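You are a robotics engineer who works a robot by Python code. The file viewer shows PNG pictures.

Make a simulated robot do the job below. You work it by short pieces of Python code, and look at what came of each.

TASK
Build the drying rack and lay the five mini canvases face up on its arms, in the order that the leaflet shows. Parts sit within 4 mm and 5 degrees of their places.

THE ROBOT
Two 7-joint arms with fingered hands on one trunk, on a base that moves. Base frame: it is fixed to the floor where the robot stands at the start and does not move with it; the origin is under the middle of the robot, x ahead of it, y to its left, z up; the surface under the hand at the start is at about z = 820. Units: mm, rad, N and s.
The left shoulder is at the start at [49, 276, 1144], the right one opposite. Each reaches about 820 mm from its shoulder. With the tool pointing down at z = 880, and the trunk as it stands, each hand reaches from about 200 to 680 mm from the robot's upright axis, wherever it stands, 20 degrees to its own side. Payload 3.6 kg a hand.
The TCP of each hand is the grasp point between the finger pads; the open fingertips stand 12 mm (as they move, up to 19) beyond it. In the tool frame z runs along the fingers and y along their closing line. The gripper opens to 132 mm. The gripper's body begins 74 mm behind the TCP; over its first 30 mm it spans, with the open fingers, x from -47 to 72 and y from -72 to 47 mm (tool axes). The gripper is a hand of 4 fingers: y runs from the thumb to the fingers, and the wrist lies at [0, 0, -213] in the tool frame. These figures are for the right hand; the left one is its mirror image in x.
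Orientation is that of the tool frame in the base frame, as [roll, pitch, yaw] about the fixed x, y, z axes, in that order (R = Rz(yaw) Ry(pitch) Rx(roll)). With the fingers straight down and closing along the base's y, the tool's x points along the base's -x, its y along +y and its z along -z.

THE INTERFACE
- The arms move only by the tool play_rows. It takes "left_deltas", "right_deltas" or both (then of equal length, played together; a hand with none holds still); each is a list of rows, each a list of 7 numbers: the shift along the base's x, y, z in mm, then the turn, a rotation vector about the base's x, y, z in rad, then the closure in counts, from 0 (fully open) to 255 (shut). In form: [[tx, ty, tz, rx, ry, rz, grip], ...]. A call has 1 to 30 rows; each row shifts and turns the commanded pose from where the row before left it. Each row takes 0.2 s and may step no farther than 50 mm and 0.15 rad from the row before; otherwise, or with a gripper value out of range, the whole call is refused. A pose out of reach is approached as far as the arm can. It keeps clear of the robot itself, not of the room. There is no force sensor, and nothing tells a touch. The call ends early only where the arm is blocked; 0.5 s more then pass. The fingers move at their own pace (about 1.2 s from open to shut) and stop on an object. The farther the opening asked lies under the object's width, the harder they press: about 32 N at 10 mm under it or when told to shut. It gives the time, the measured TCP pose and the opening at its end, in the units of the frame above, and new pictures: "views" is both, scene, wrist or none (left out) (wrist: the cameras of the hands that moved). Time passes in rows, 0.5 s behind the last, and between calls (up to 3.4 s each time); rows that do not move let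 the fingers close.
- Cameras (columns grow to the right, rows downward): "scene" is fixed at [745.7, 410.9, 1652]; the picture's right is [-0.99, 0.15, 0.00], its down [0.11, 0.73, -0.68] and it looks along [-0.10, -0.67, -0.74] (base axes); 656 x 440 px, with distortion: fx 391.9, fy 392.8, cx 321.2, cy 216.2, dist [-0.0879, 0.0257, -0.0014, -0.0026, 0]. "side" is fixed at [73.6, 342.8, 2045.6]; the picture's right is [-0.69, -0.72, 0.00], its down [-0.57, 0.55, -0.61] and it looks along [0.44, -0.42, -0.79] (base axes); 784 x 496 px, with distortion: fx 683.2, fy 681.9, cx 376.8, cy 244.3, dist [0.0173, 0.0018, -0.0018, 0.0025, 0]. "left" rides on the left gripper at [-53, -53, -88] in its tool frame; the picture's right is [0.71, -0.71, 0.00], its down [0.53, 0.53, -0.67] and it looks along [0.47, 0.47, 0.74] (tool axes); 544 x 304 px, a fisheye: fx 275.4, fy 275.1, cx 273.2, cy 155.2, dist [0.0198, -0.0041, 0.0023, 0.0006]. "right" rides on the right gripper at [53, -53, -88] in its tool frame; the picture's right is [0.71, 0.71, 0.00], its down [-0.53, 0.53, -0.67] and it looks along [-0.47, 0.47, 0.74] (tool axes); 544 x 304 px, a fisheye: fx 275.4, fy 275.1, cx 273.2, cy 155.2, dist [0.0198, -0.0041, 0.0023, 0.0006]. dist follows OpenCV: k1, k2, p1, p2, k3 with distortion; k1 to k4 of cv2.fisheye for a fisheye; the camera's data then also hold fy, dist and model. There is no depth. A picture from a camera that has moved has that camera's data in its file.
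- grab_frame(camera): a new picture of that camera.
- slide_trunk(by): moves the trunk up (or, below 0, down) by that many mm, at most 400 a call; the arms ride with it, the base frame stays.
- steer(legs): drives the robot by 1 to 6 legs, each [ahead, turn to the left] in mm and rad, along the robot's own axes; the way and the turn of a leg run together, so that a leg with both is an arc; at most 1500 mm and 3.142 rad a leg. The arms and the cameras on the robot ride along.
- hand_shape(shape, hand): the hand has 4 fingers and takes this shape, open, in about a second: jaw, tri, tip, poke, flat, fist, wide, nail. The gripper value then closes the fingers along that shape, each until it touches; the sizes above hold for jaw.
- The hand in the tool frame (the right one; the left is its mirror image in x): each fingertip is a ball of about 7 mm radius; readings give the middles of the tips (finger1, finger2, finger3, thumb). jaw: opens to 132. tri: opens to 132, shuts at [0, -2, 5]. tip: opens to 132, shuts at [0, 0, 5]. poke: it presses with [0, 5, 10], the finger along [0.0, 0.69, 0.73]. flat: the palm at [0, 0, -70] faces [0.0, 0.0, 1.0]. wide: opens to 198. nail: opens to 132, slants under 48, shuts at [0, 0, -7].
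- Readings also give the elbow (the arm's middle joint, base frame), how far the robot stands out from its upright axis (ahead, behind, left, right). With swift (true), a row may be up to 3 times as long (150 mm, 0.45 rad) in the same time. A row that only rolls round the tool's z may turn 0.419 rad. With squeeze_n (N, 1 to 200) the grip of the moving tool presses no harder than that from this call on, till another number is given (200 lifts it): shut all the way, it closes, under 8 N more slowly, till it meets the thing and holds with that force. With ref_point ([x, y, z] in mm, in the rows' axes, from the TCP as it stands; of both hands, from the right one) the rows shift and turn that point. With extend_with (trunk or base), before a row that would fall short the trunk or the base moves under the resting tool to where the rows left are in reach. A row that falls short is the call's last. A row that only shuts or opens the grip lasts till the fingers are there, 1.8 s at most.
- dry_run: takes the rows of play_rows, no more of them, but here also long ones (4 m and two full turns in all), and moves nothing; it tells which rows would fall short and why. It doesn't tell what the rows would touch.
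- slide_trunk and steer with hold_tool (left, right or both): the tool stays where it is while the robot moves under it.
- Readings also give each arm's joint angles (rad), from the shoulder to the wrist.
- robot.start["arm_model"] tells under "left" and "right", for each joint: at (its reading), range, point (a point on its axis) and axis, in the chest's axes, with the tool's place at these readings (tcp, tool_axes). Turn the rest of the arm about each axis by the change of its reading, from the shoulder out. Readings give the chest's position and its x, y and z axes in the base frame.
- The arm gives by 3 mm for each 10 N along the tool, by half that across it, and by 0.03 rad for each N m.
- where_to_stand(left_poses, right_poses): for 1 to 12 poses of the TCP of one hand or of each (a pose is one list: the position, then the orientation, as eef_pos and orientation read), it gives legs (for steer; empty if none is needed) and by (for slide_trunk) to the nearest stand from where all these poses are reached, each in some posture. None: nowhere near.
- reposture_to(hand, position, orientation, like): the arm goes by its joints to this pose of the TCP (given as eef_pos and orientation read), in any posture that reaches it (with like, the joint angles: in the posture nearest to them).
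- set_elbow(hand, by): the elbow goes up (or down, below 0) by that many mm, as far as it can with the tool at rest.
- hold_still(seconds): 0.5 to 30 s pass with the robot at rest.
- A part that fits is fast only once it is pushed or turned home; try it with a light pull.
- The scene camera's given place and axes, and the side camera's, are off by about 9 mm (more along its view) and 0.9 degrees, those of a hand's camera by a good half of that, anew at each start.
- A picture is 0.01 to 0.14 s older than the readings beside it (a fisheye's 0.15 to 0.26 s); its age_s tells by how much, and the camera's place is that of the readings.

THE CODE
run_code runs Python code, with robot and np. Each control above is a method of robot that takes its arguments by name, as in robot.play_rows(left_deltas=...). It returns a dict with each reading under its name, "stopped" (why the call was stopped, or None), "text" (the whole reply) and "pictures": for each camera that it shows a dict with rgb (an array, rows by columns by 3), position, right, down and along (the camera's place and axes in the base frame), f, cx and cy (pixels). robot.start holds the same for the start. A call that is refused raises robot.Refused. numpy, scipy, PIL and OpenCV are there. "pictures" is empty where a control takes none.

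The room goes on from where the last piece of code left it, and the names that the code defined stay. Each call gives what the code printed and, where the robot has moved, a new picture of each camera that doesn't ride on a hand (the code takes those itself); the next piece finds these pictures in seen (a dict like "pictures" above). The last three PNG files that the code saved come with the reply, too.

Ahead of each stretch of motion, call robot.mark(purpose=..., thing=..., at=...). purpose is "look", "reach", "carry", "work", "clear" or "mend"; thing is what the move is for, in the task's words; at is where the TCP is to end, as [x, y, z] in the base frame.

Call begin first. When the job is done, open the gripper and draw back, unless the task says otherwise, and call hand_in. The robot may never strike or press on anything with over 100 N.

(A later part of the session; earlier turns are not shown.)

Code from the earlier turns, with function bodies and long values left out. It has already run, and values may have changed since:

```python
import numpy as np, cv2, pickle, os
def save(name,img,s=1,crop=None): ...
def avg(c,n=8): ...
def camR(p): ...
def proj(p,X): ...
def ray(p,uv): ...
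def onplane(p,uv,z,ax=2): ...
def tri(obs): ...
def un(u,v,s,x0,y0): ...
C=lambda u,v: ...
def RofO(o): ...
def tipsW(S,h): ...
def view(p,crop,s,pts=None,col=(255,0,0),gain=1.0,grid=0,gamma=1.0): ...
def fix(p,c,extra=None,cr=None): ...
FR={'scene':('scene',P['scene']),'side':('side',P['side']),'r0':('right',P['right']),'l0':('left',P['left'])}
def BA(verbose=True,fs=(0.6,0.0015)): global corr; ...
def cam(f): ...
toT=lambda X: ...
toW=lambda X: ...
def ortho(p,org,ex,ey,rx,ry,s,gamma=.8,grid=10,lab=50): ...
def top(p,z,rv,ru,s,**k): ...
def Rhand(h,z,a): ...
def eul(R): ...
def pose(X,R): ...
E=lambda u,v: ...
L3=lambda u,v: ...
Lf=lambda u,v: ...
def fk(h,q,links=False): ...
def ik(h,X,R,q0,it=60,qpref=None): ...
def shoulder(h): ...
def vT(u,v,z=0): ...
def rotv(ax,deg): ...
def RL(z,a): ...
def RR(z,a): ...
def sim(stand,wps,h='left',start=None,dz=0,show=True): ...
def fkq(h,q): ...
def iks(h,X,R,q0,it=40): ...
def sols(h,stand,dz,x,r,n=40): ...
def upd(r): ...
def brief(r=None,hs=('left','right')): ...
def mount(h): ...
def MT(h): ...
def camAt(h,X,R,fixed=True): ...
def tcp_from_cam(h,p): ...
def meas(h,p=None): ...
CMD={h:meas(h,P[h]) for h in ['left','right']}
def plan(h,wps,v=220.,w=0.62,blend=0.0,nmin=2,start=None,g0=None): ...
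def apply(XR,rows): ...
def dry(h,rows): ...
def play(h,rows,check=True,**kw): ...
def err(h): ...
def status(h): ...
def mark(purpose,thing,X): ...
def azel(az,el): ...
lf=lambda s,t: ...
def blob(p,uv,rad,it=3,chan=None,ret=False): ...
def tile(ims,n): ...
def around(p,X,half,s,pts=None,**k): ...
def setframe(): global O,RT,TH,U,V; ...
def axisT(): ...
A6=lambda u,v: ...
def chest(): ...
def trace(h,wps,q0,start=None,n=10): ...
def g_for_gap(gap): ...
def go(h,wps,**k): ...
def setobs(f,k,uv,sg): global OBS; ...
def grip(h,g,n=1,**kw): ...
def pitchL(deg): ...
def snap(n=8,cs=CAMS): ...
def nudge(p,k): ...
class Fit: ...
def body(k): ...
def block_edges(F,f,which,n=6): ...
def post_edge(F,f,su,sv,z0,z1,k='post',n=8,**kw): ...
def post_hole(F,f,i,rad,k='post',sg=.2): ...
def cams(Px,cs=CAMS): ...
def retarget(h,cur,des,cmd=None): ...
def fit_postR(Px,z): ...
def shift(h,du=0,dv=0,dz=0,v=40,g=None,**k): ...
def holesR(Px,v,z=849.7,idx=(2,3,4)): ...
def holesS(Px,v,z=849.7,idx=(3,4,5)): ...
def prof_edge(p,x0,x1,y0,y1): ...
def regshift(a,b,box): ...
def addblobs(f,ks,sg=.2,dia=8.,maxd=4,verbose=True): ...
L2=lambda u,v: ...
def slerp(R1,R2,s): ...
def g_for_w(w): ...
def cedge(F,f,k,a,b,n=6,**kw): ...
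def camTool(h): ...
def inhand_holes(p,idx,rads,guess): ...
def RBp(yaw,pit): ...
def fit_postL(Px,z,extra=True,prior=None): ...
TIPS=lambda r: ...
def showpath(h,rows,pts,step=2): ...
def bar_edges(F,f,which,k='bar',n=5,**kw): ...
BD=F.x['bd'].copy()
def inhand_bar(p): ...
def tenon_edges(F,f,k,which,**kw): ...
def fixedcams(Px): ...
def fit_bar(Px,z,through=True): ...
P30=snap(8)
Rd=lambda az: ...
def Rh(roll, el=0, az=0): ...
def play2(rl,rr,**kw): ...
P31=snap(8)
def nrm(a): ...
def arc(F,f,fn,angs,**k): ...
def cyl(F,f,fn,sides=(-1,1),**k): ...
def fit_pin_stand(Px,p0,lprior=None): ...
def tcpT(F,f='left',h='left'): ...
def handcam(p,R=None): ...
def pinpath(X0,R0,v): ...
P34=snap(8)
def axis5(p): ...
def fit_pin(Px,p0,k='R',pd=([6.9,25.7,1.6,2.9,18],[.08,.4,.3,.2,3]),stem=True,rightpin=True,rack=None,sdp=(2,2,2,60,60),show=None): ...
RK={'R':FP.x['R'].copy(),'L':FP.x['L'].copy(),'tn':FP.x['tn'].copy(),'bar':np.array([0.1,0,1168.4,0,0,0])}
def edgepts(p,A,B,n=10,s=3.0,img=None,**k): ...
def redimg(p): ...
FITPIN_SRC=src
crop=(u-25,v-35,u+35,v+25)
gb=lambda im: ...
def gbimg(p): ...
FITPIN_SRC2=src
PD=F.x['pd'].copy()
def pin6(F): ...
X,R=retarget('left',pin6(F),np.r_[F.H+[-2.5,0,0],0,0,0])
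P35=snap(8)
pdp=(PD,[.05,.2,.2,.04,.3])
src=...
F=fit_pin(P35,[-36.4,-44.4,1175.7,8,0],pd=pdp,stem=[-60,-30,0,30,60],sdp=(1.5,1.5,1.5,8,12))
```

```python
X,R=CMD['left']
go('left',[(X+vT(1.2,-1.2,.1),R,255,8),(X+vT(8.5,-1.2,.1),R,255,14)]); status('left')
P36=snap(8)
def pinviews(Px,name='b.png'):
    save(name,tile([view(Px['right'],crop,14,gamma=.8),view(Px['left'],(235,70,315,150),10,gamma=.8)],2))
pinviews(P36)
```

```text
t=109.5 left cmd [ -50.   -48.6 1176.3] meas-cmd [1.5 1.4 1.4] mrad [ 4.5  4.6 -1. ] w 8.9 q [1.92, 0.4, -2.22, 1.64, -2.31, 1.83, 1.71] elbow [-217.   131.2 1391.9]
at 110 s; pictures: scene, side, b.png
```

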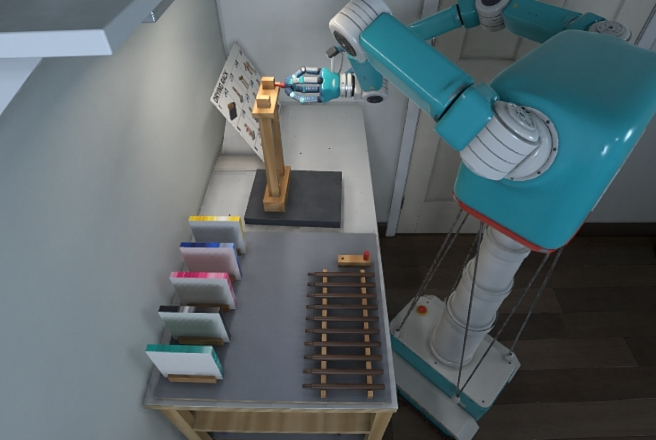

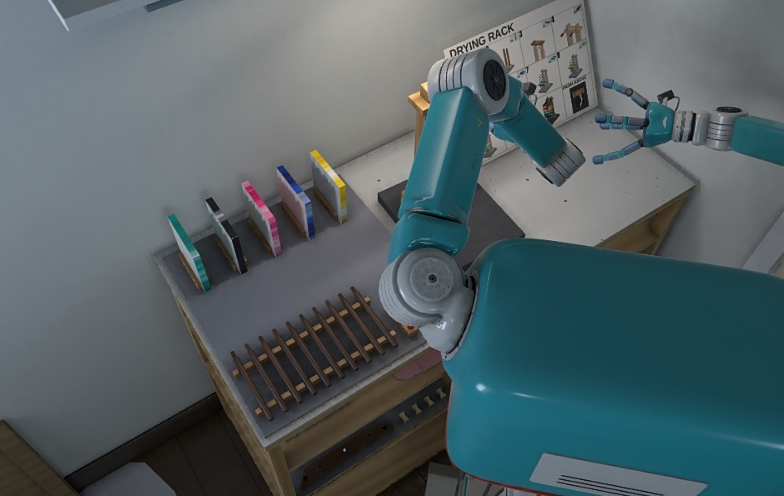

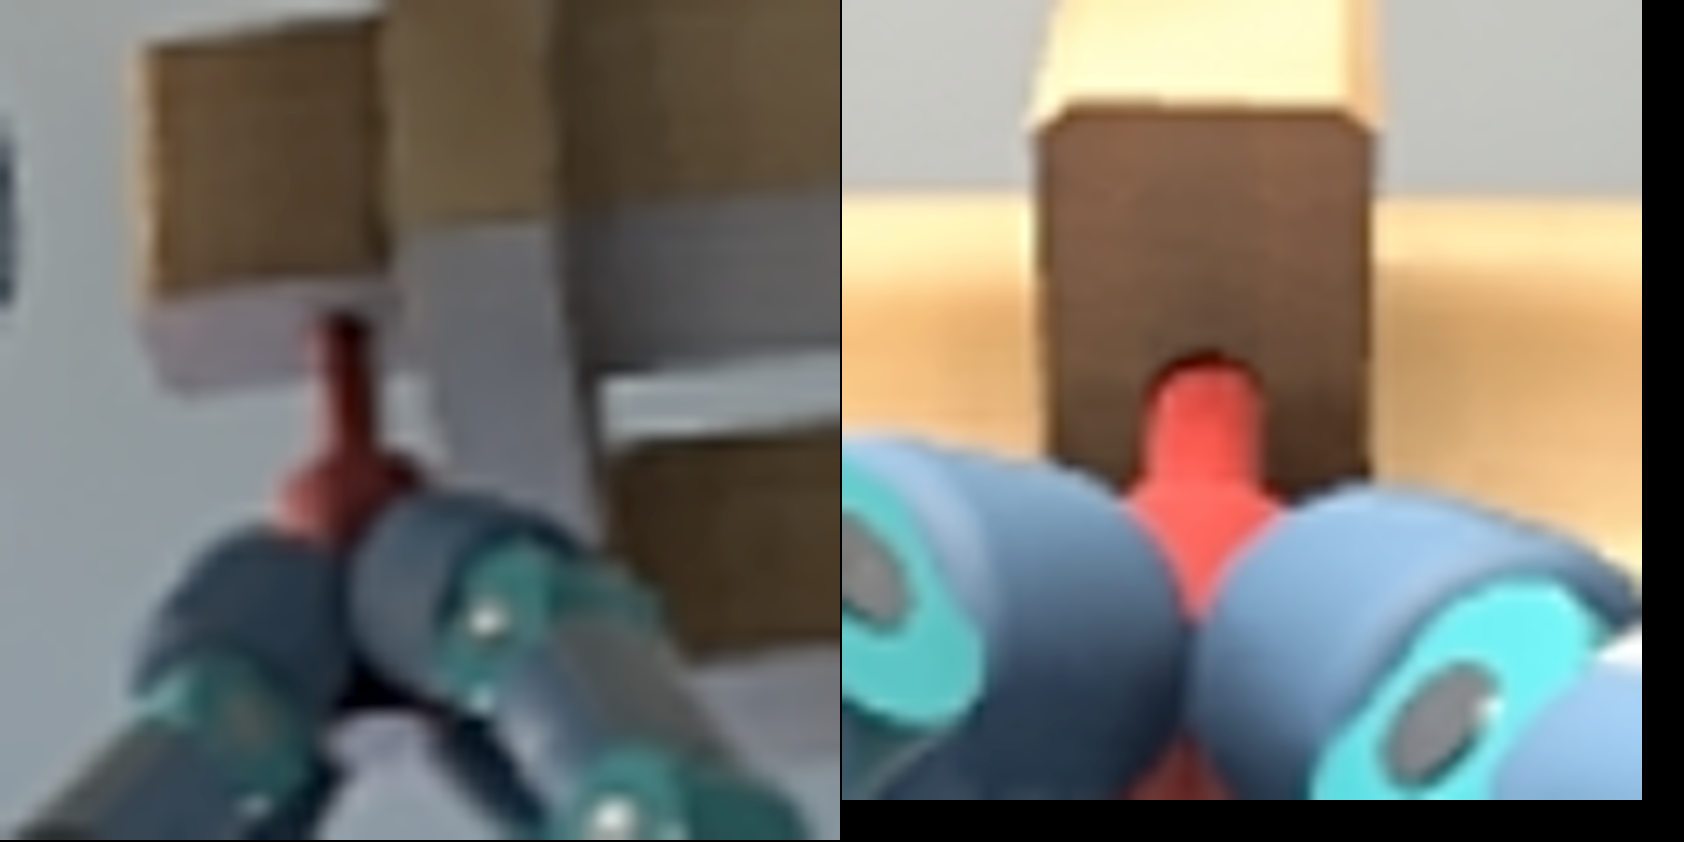

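```python
def fit_rack(Px,x0=None,holesR=range(5),holesL=range(5),show=['R','L','bar','base','cam_right'],bar=True,camx=None):
    cs=cams(Px,['right']); cs.update(fixedcams(Px)); x0=x0 or {}
    F=Fit(cs,{'R':(x0.get('R',RK['R']),[1.5,1.5,.4,15,25,30]),'L':(x0.get('L',RK['L']),[1.5,1.5,.4,15,25,30]),'tn':(RK['tn'],[.1,.3,.4]),'bar':(x0.get('bar',RK['bar']),[6,3,1,10,25,60]),'bd':(BD,[.05,.1,.15,.05,.05]),'pw':([14.93],[.03]),'blk':([30.05,79.9,16.05],[.1,.15,.1]),'base':([0],[1])},campri={'right':(1.2,3),'scene':(.15,.15),'side':(.15,.15)})
    for i in holesR: post_hole(F,'right',i,5,k='R')
    for i in holesL: post_hole(F,'right',i,4,k='L')
    post_edge(F,'right',1,-1,60,295,k='R',n=12); post_edge(F,'right',-1,-1,60,295,k='R',n=12,minstr=2); post_edge(F,'right',-1,1,180,290,k='L',n=6,minstr=2); post_edge(F,'right',1,-1,220,295,k='L',n=5)
    block_edges(F,'right','front right'); block_edges(F,'scene','front left')
    post_edge(F,'scene',1,1,60,280,k='L',n=12)
    if bar: bar_edges(F,'right','r r_'); bar_edges(F,'scene','l bM bL bR')
    F.solve(searches=(5,3,2,1.5),show=show); return F
Fa=fit_rack(P35); Fb=fit_rack(P36,{'R':RK['R']+[0,0,0,0,10,0]})
save('a.png',tile([Fb.draw('right',(160,0,430,110),6),view(P35['right'],(160,0,430,110),6,gamma=.8)],1))
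d=lambda c,box,s:view({'rgb':np.clip(128+2*(P36[c]['rgb'].astype(float)-P35[c]['rgb']),0,255).astype(np.uint8)},box,s)
save('b.png',tile([d('scene',(230,60,360,240),5),d('right',(160,0,430,110),4)],2))
```

```text
R [-0.02, -45.17, 849.79, -1.81, 1.93, 7.66] sd [0.6, 0.79, 0.32, 6.24, 4.54, 10.84]
  L [0.57, 45.03, 849.92, 2.59, -2.26, -3.22] sd [0.51, 0.86, 0.29, 5.25, 2.79, 17.95]
  bar [0.29, -0.59, 1168.01, 3.63, 5.11, 8.25] sd [0.45, 1.7, 0.59, 6.44, 10.91, 5.99]
  base [-0.0] sd [1.0]
  cam_right [0.28, -0.18, -0.03, 1.28, -0.1, -0.38] sd [0.84, 0.86, 0.62, 1.97, 1.97, 2.39]
  R [0.18, -45.0, 849.84, 0.87, 12.32, -0.27] sd [0.59, 0.79, 0.32, 6.27, 4.59, 10.91]
  L [0.19, 44.68, 849.8, -6.61, 6.82, 5.06] sd [0.52, 0.88, 0.29, 5.5, 3.03, 18.16]
  bar [3.11, -0.57, 1168.16, 3.01, 12.32, 25.94] sd [0.45, 1.7, 0.6, 6.4, 10.86, 5.81]
  base [-0.0] sd [1.0]
  cam_right [0.17, -0.15, -0.18, 1.13, -0.73, 0.24] sd [0.84, 0.85, 0.63, 1.97, 1.96, 2.41]
at 110 s; pictures: a.png
```

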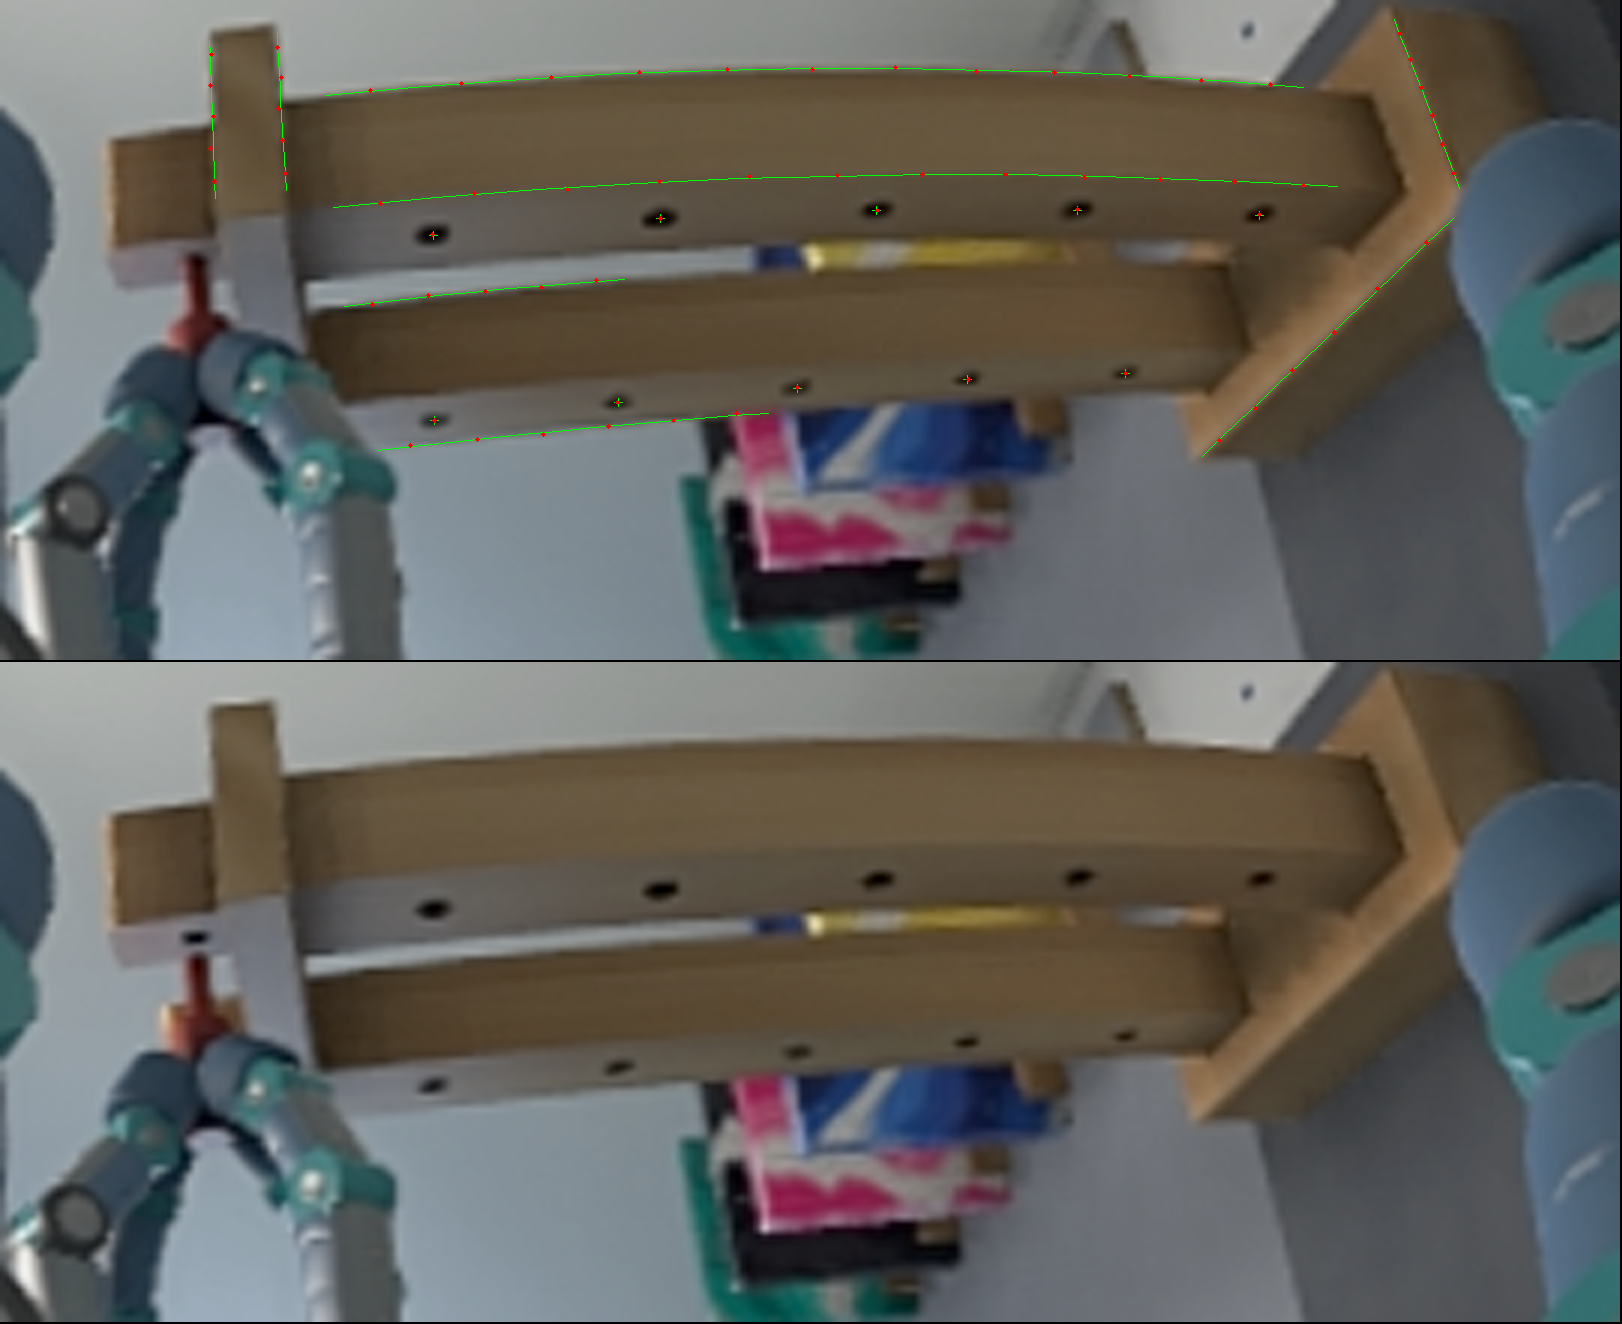

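```python
mark('work','the first pin',toW([-36,-47,1176]))
X,R=CMD['left']
go('left',[(X+vT(7,0,.3),R,255,14)]); status('left')
P37=snap(8); pinviews(P37)
Fc=fit_rack(P37,{'R':RK['R']+[0,0,0,0,20,0],'L':RK['L']+[0,0,0,0,15,0],'bar':RK['bar']+[6,0,0,0,15,25]})
save('a.png',Fc.draw('right',(160,0,430,110),6))
```

```text
t=110.7 left cmd [ -43.   -48.6 1176.6] meas-cmd [0.3 2.1 0.5] mrad [ 4.9  4.3 -1.6] w 8.9 q [1.92, 0.41, -2.23, 1.63, -2.32, 1.82, 1.71] elbow [-210.6  135.9 1392.3]
  R [-0.12, -45.15, 849.81, -0.61, 19.36, -2.1] sd [0.6, 0.79, 0.32, 6.3, 4.64, 11.19]
  L [0.1, 44.95, 849.94, -1.82, 7.56, 5.45] sd [0.53, 0.89, 0.29, 5.46, 2.99, 17.97]
  bar [3.66, -0.85, 1168.05, 2.94, 17.38, 31.95] sd [0.44, 1.7, 0.6, 6.37, 10.8, 5.67]
  base [-0.0] sd [1.0]
  cam_right [0.21, -0.39, 0.12, 1.34, -0.01, 0.06] sd [0.84, 0.85, 0.62, 1.97, 1.96, 2.41]
at 111 s; pictures: scene, side, b.png, a.png
```

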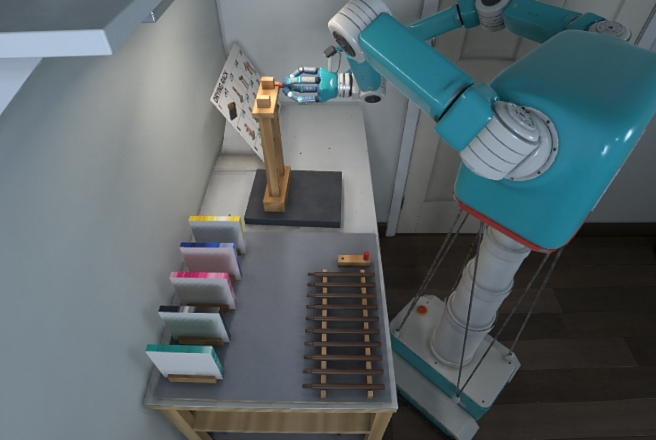

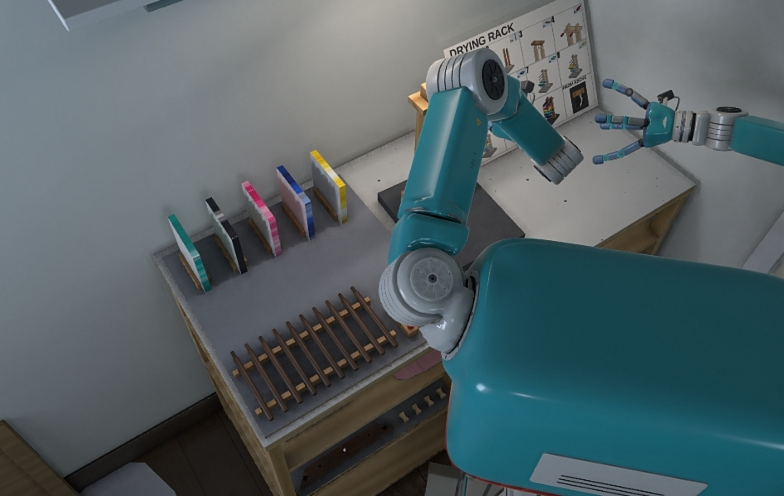

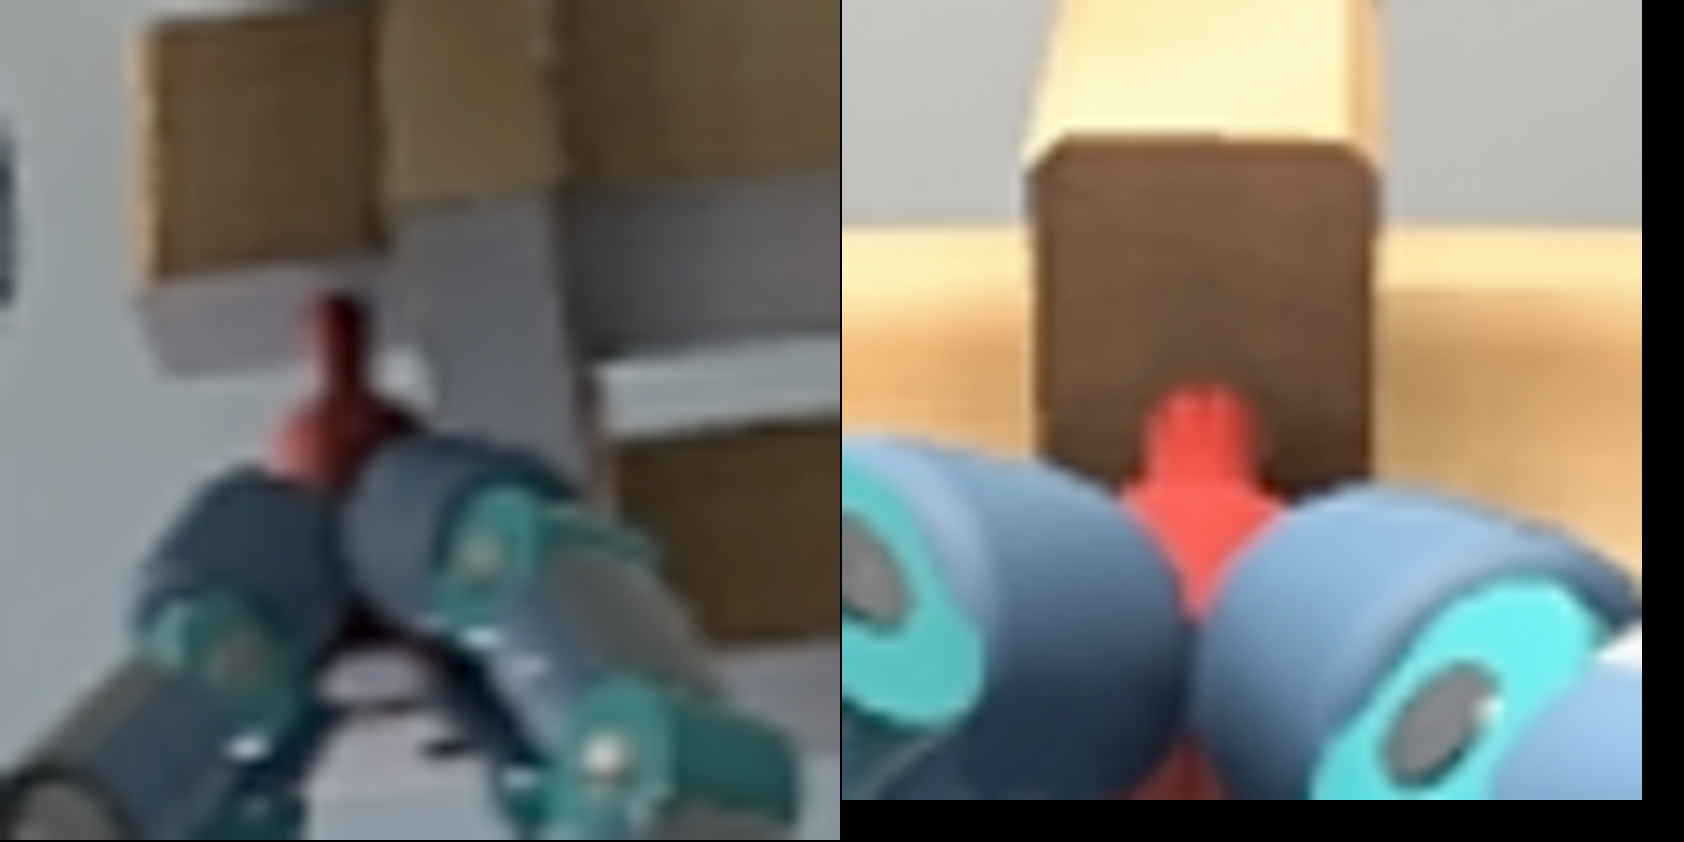

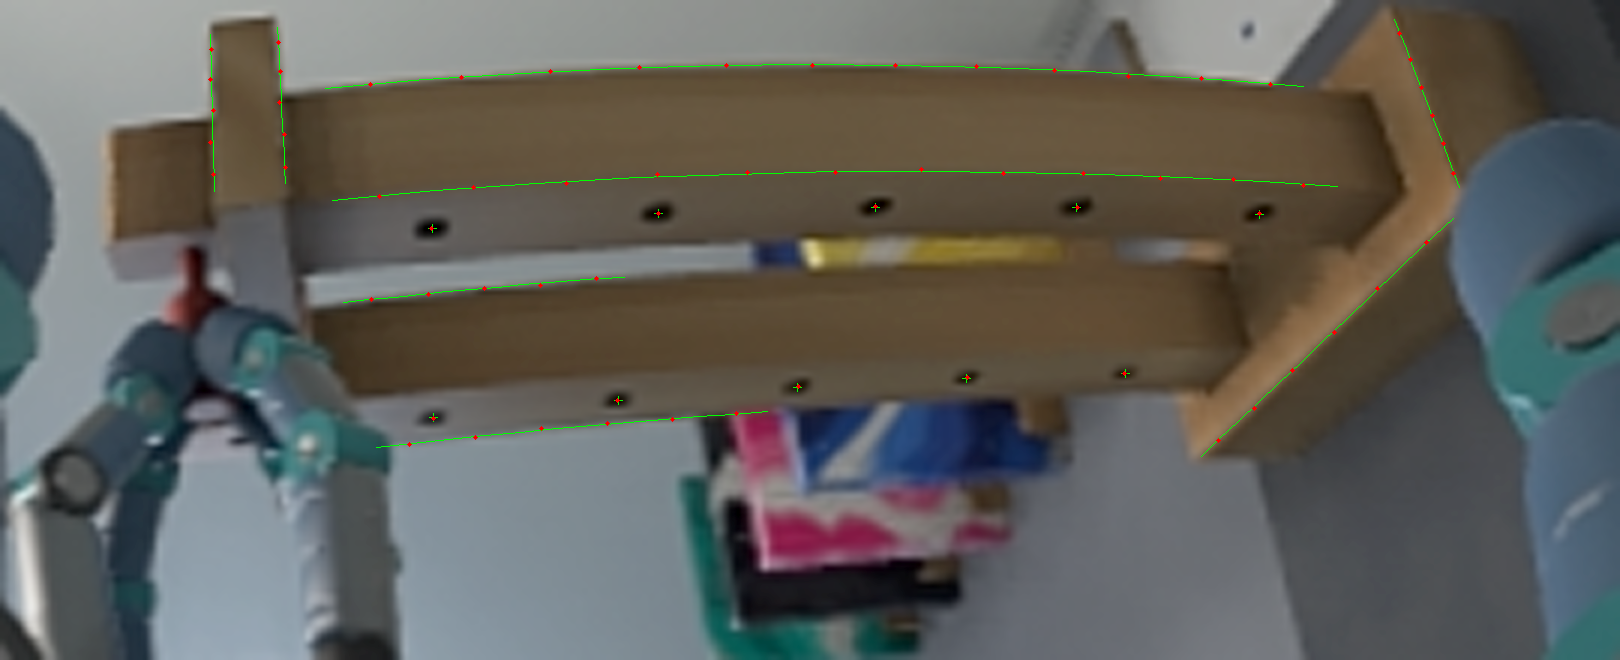

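```python
X,R=CMD['left']
go('left',[(X+vT(12,0,0),R,255,18)]); status('left')
P38=snap(8); pinviews(P38)
Fc=fit_rack(P38,{k:Fc.x[k] for k in('R','L','bar')})
save('a.png',tile([Fc.draw('right',(160,0,430,110),5),view(P38['scene'],(245,60,325,115),10)],1))
```

```text
t=111.8 left cmd [ -31.   -48.6 1176.6] meas-cmd [-4.7  2.3  0.9] mrad [ 3.6  3.2 -3. ] w 8.9 q [1.92, 0.42, -2.24, 1.62, -2.34, 1.8, 1.7] elbow [-211.   137.7 1391.4]
  R [-0.22, -45.43, 849.85, -4.33, 23.27, -4.23] sd [0.61, 0.8, 0.31, 6.34, 4.69, 11.1]
  L [0.29, 45.25, 849.92, -1.57, 9.01, 13.07] sd [0.52, 0.87, 0.29, 5.35, 2.96, 18.23]
  bar [4.49, -1.16, 1168.03, 0.83, 22.23, 33.81] sd [0.45, 1.71, 0.61, 6.32, 10.9, 5.66]
  base [-0.0] sd [1.0]
  cam_right [0.37, 0.2, -0.35, 0.53, 0.06, 0.16] sd [0.84, 0.86, 0.62, 1.97, 1.96, 2.41]
at 112 s; pictures: scene, side, b.png, a.png
```

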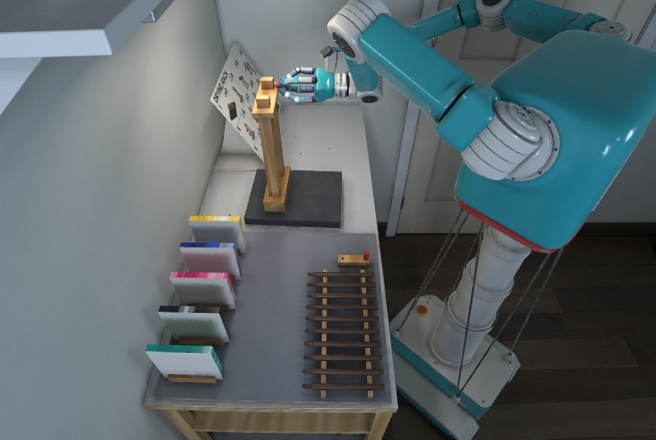

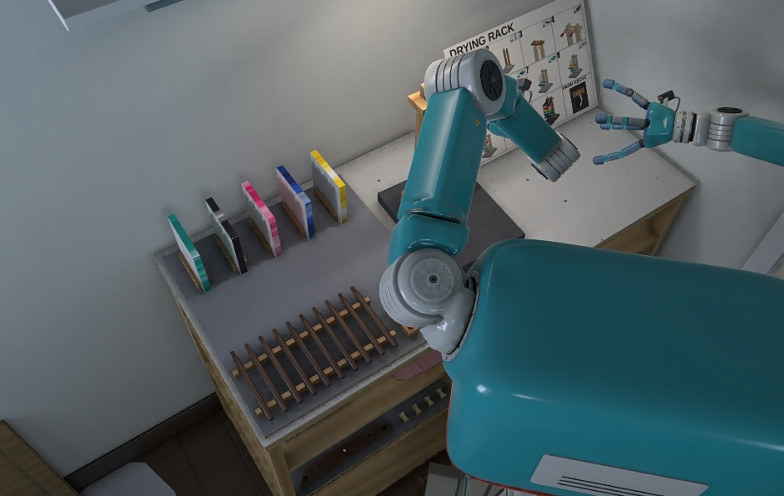

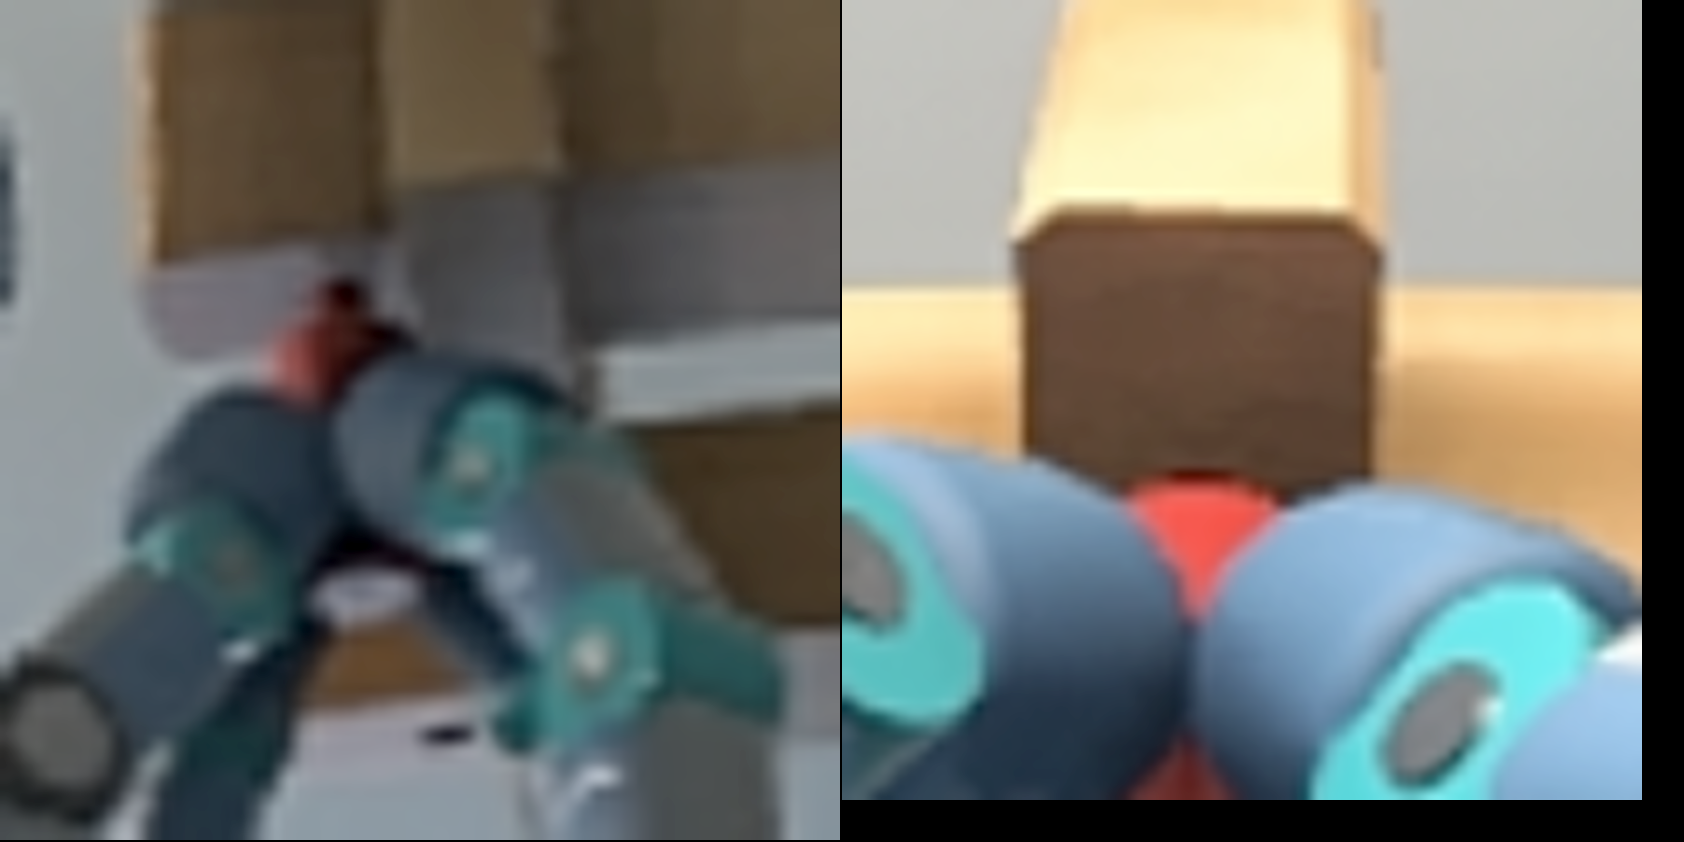

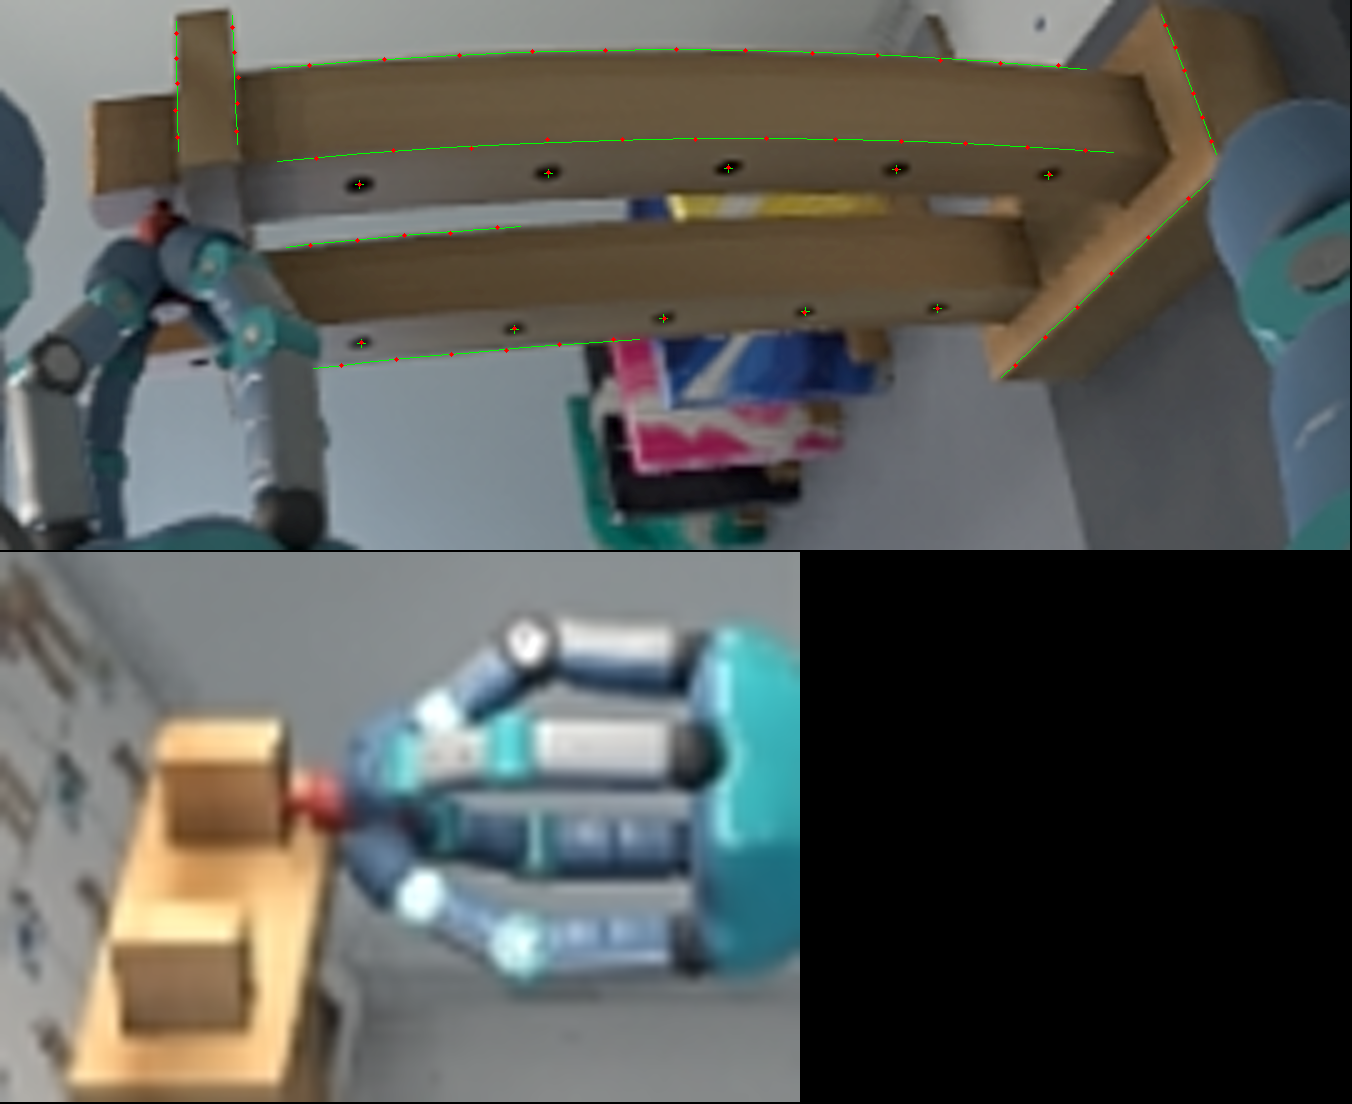

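```python
def dif(Pa,Pb,c,box,s):
    a=Pa[c]['rgb'].astype(float); b=Pb[c]['rgb'].astype(float); x0,y0,x1,y1=box; g=np.median(a[y0:y1,x0:x1])/np.median(b[y0:y1,x0:x1])
    return view({'rgb':np.clip(128+3*(b*g-a),0,255).astype(np.uint8)},box,s)
save('a.png',tile([dif(P35,P38,'scene',(230,140,360,240),6),dif(P35,P38,'right',(330,0,500,170),4)],2))
for nm,c,box in (('base front scene','scene',(325,165,350,232)),('block scene','scene',(258,195,296,216)),('mat scene','scene',(330,240,385,275)),('base right','right',(345,95,400,175)),('holder right','right',(320,150,380,200))):
    print(nm,regshift(P35[c],P38[c],box))
```

```text
base front scene [-0. -0.  1.]
block scene [ 0. -0.  1.]
mat scene [ 0. -0.  1.]
base right [-0.  -0.4  1. ]
holder right [-0.  -0.3  1. ]
at 112 s; pictures: a.png
```

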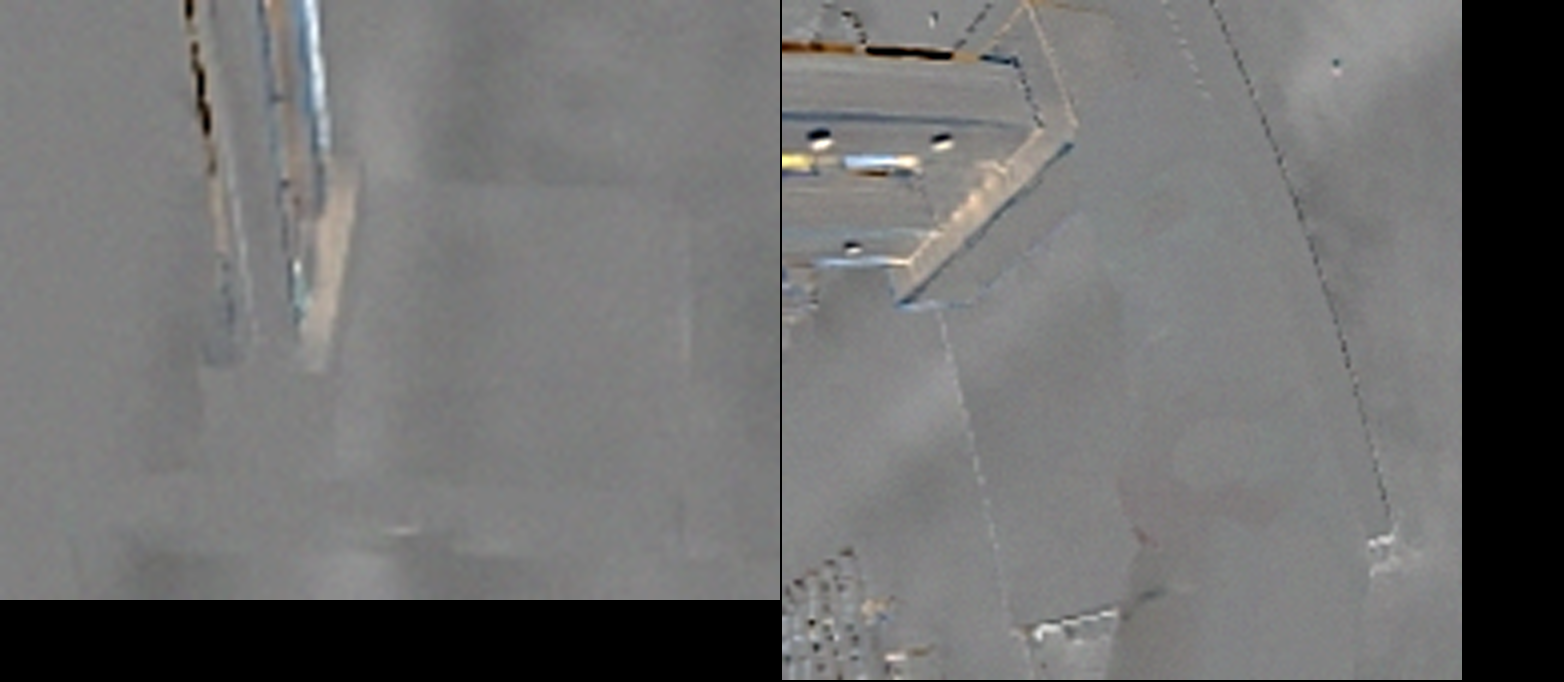

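```python
rk={k:Fc.x[k] for k in('R','L','bar','tn')}
F=fit_pin(P38,[-14,-44,1176,8,-6],pd=pdp,stem=False,rightpin=False,rack=rk,sdp=(3,1,.4,15,10),show=['pin','R','bar','cam_left','cam_right'])
print('tcp',tcpT(F)[0]); 
save('b.png',tile([F.draw('right',crop,14),F.draw('left',(215,60,335,180),7)],2))
for P in (P35,P36,P37,P38):
    c=handcam(P['left'],Rh(0))
    G=Fit({'left':c},{'pin':([21.5,0,0,-25,0],[.3,2,2,30,30]),'pd':(PD,[.02,.1,.1,.04,.3])},campri={'left':(.001,.001)})
    Pq=lambda x,s:x['pin'][:3]+axis5(x['pin'])*s; ax=lambda x:axis5(x['pin']); D=lambda x:x['pd']
    arc(G,'left',lambda x:(Pq(x,0),ax(x),D(x)[0]),[-38,38] if P is not P38 else [-30,-15,0,15,30],sg=.5)
    arc(G,'left',lambda x:(Pq(x,-D(x)[1]+D(x)[2]),ax(x),D(x)[0]),[80,95,110,125,-80,-95,-110,-125],minstr=2)
    arc(G,'left',lambda x:(Pq(x,-D(x)[1]),ax(x),D(x)[0]-D(x)[2]),[160,180,200],sg=.6,minstr=2)
    G.solve(show=['pin'])
save('a.png',tile([view(P['left'],(240,100,310,185),6,gamma=.7) for P in (P35,P36,P37,P38)],4))
```

```text
pin [-15.78, -44.81, 1176.02, 7.8, -6.15] sd [0.65, 0.35, 0.36, 11.45, 9.5]
  R [-0.23, -45.54, 849.88, -2.63, 22.7, -2.09] sd [0.14, 0.14, 0.09, 0.77, 0.8, 4.74]
  bar [4.58, -0.08, 1167.96, 1.19, 24.12, 35.47] sd [0.35, 0.29, 0.22, 2.98, 3.58, 4.35]
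  cam_left [0.0, 1.63, -0.56, -3.52, 1.88, -0.62] sd [0.47, 0.43, 0.71, 2.42, 2.73, 2.5]
  cam_right [0.44, -0.08, -0.57, 0.04, -0.34, 1.0] sd [0.71, 0.75, 0.56, 1.88, 1.54, 1.33]
hole [-7.83, -44.66, 1175.93] tip-hole [10.07, -0.01, -0.02] shoulder-hole [-7.95, -0.15, 0.09]
tcp [ -37.9  -45.9 1177. ]
  pin [21.44, 0.11, 0.7, -37.65, 26.13] sd [0.29, 0.34, 0.34, 15.46, 18.1]
  pin [21.42, 0.1, -0.19, -32.57, -0.23] sd [0.29, 0.31, 0.32, 14.18, 16.75]
  pin [21.49, 0.36, -0.13, -21.02, -5.51] sd [0.28, 0.31, 0.32, 13.98, 16.9]
  pin [21.51, 0.22, -0.59, -28.52, -14.28] sd [0.29, 0.34, 0.25, 15.38, 15.21]
at 112 s; pictures: b.png, a.png
```

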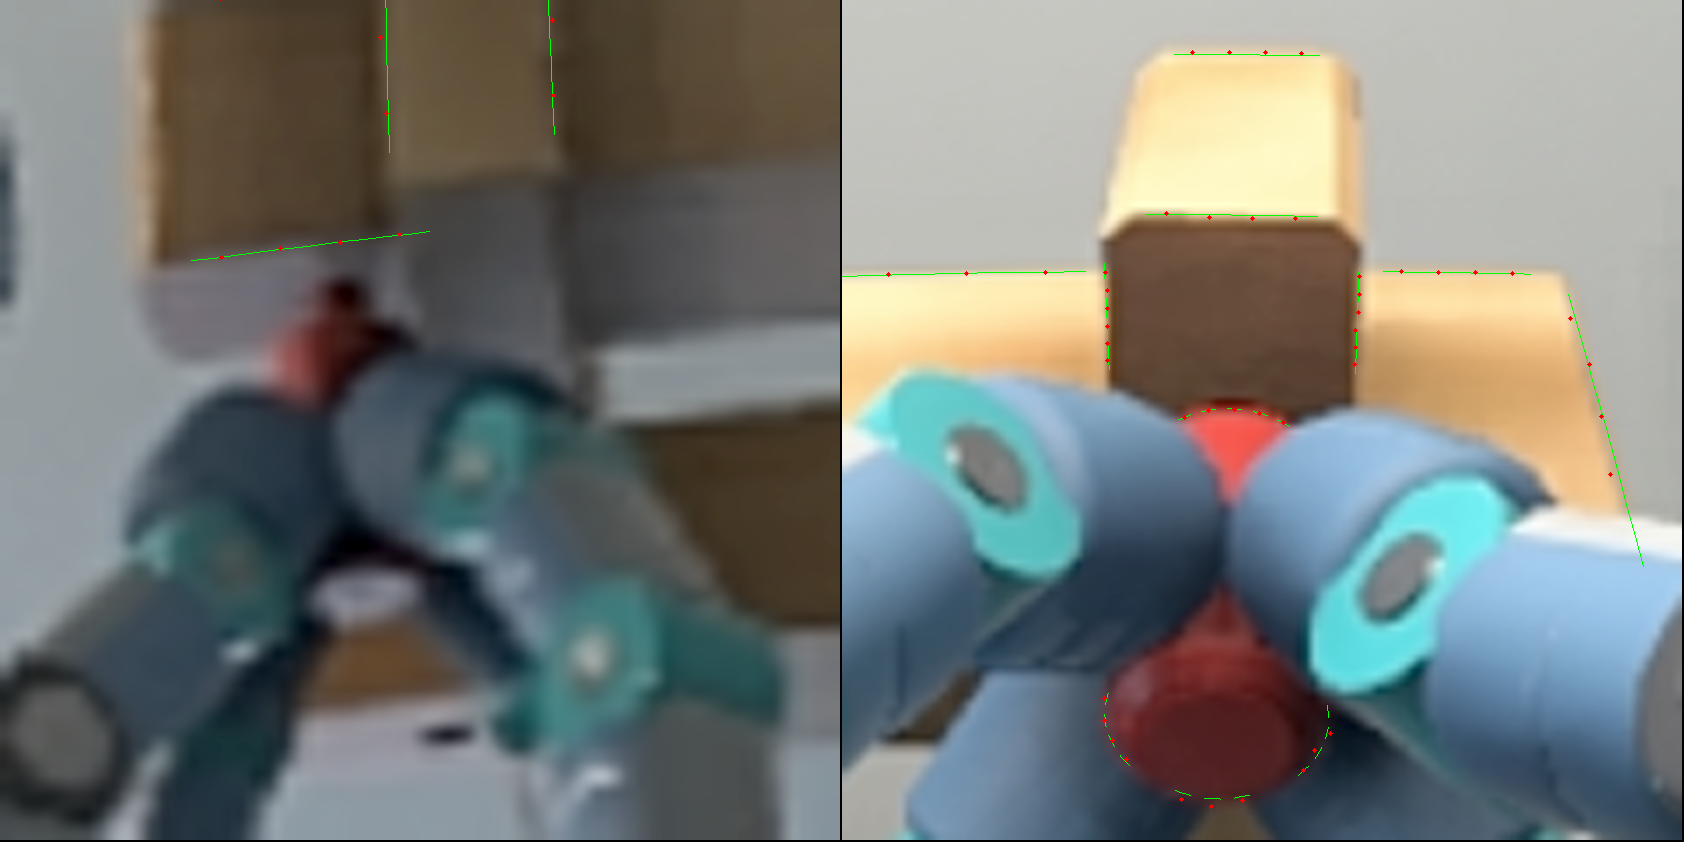

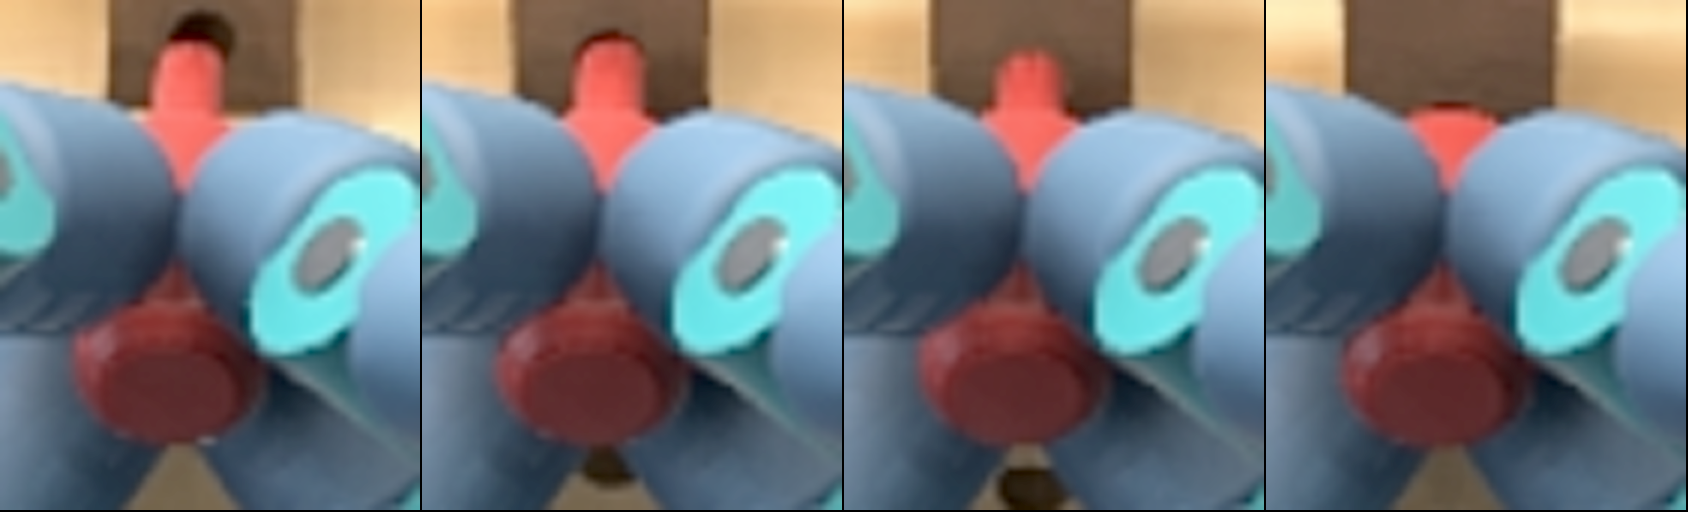

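```python
names=[k for k in globals() if k[0]=='P' and k[1:].isdigit() and isinstance(globals()[k],dict)]
print(sorted(names,key=lambda k:int(k[1:])))
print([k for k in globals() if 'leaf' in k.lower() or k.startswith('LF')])
cL=fixedcams(P31)['side']
for k in sorted(names,key=lambda k:int(k[1:])):
    for c in ('left','right'):
        if c in globals()[k] and 'position' in globals()[k][c]:
            p=globals()[k][c]; X=toW([110,-380,1050]); d=X-p['position']; 
            if np.linalg.norm(d)<420 and d@p['along']/np.linalg.norm(d)>.6: print(k,c,np.linalg.norm(d).round(),proj(p,X).round())
print(list(FR))
```

```text
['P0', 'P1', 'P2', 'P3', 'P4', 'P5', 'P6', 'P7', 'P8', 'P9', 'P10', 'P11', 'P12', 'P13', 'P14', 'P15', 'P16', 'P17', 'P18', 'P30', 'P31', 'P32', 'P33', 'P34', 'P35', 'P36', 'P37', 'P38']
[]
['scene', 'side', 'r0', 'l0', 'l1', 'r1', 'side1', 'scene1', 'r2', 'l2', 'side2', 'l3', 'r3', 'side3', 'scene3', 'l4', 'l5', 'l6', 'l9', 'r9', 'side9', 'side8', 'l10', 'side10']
at 112 s; pictures: none, as the robot has not moved
```

```python
ims=[]
for k in sorted(names,key=lambda k:int(k[1:])):
    for c in ('left','right'):
        if c in globals()[k] and (c=='left' or int(k[1:])<5):
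            im=cv2.resize(globals()[k][c]['rgb'],None,fx=.55,fy=.55,interpolation=cv2.INTER_AREA).copy(); cv2.putText(im,k+c,(4,16),0,.55,(255,255,0),2); ims.append(im)
save('a.png',tile(ims,6))
sd=np.mean([P['side']['rgb'].astype(float) for P in (P30,P31)],0).astype(np.uint8)
save('b.png',view(P31['side'],(545,0,595,50),22))
```

```text
at 112 s; pictures: a.png, b.png
```

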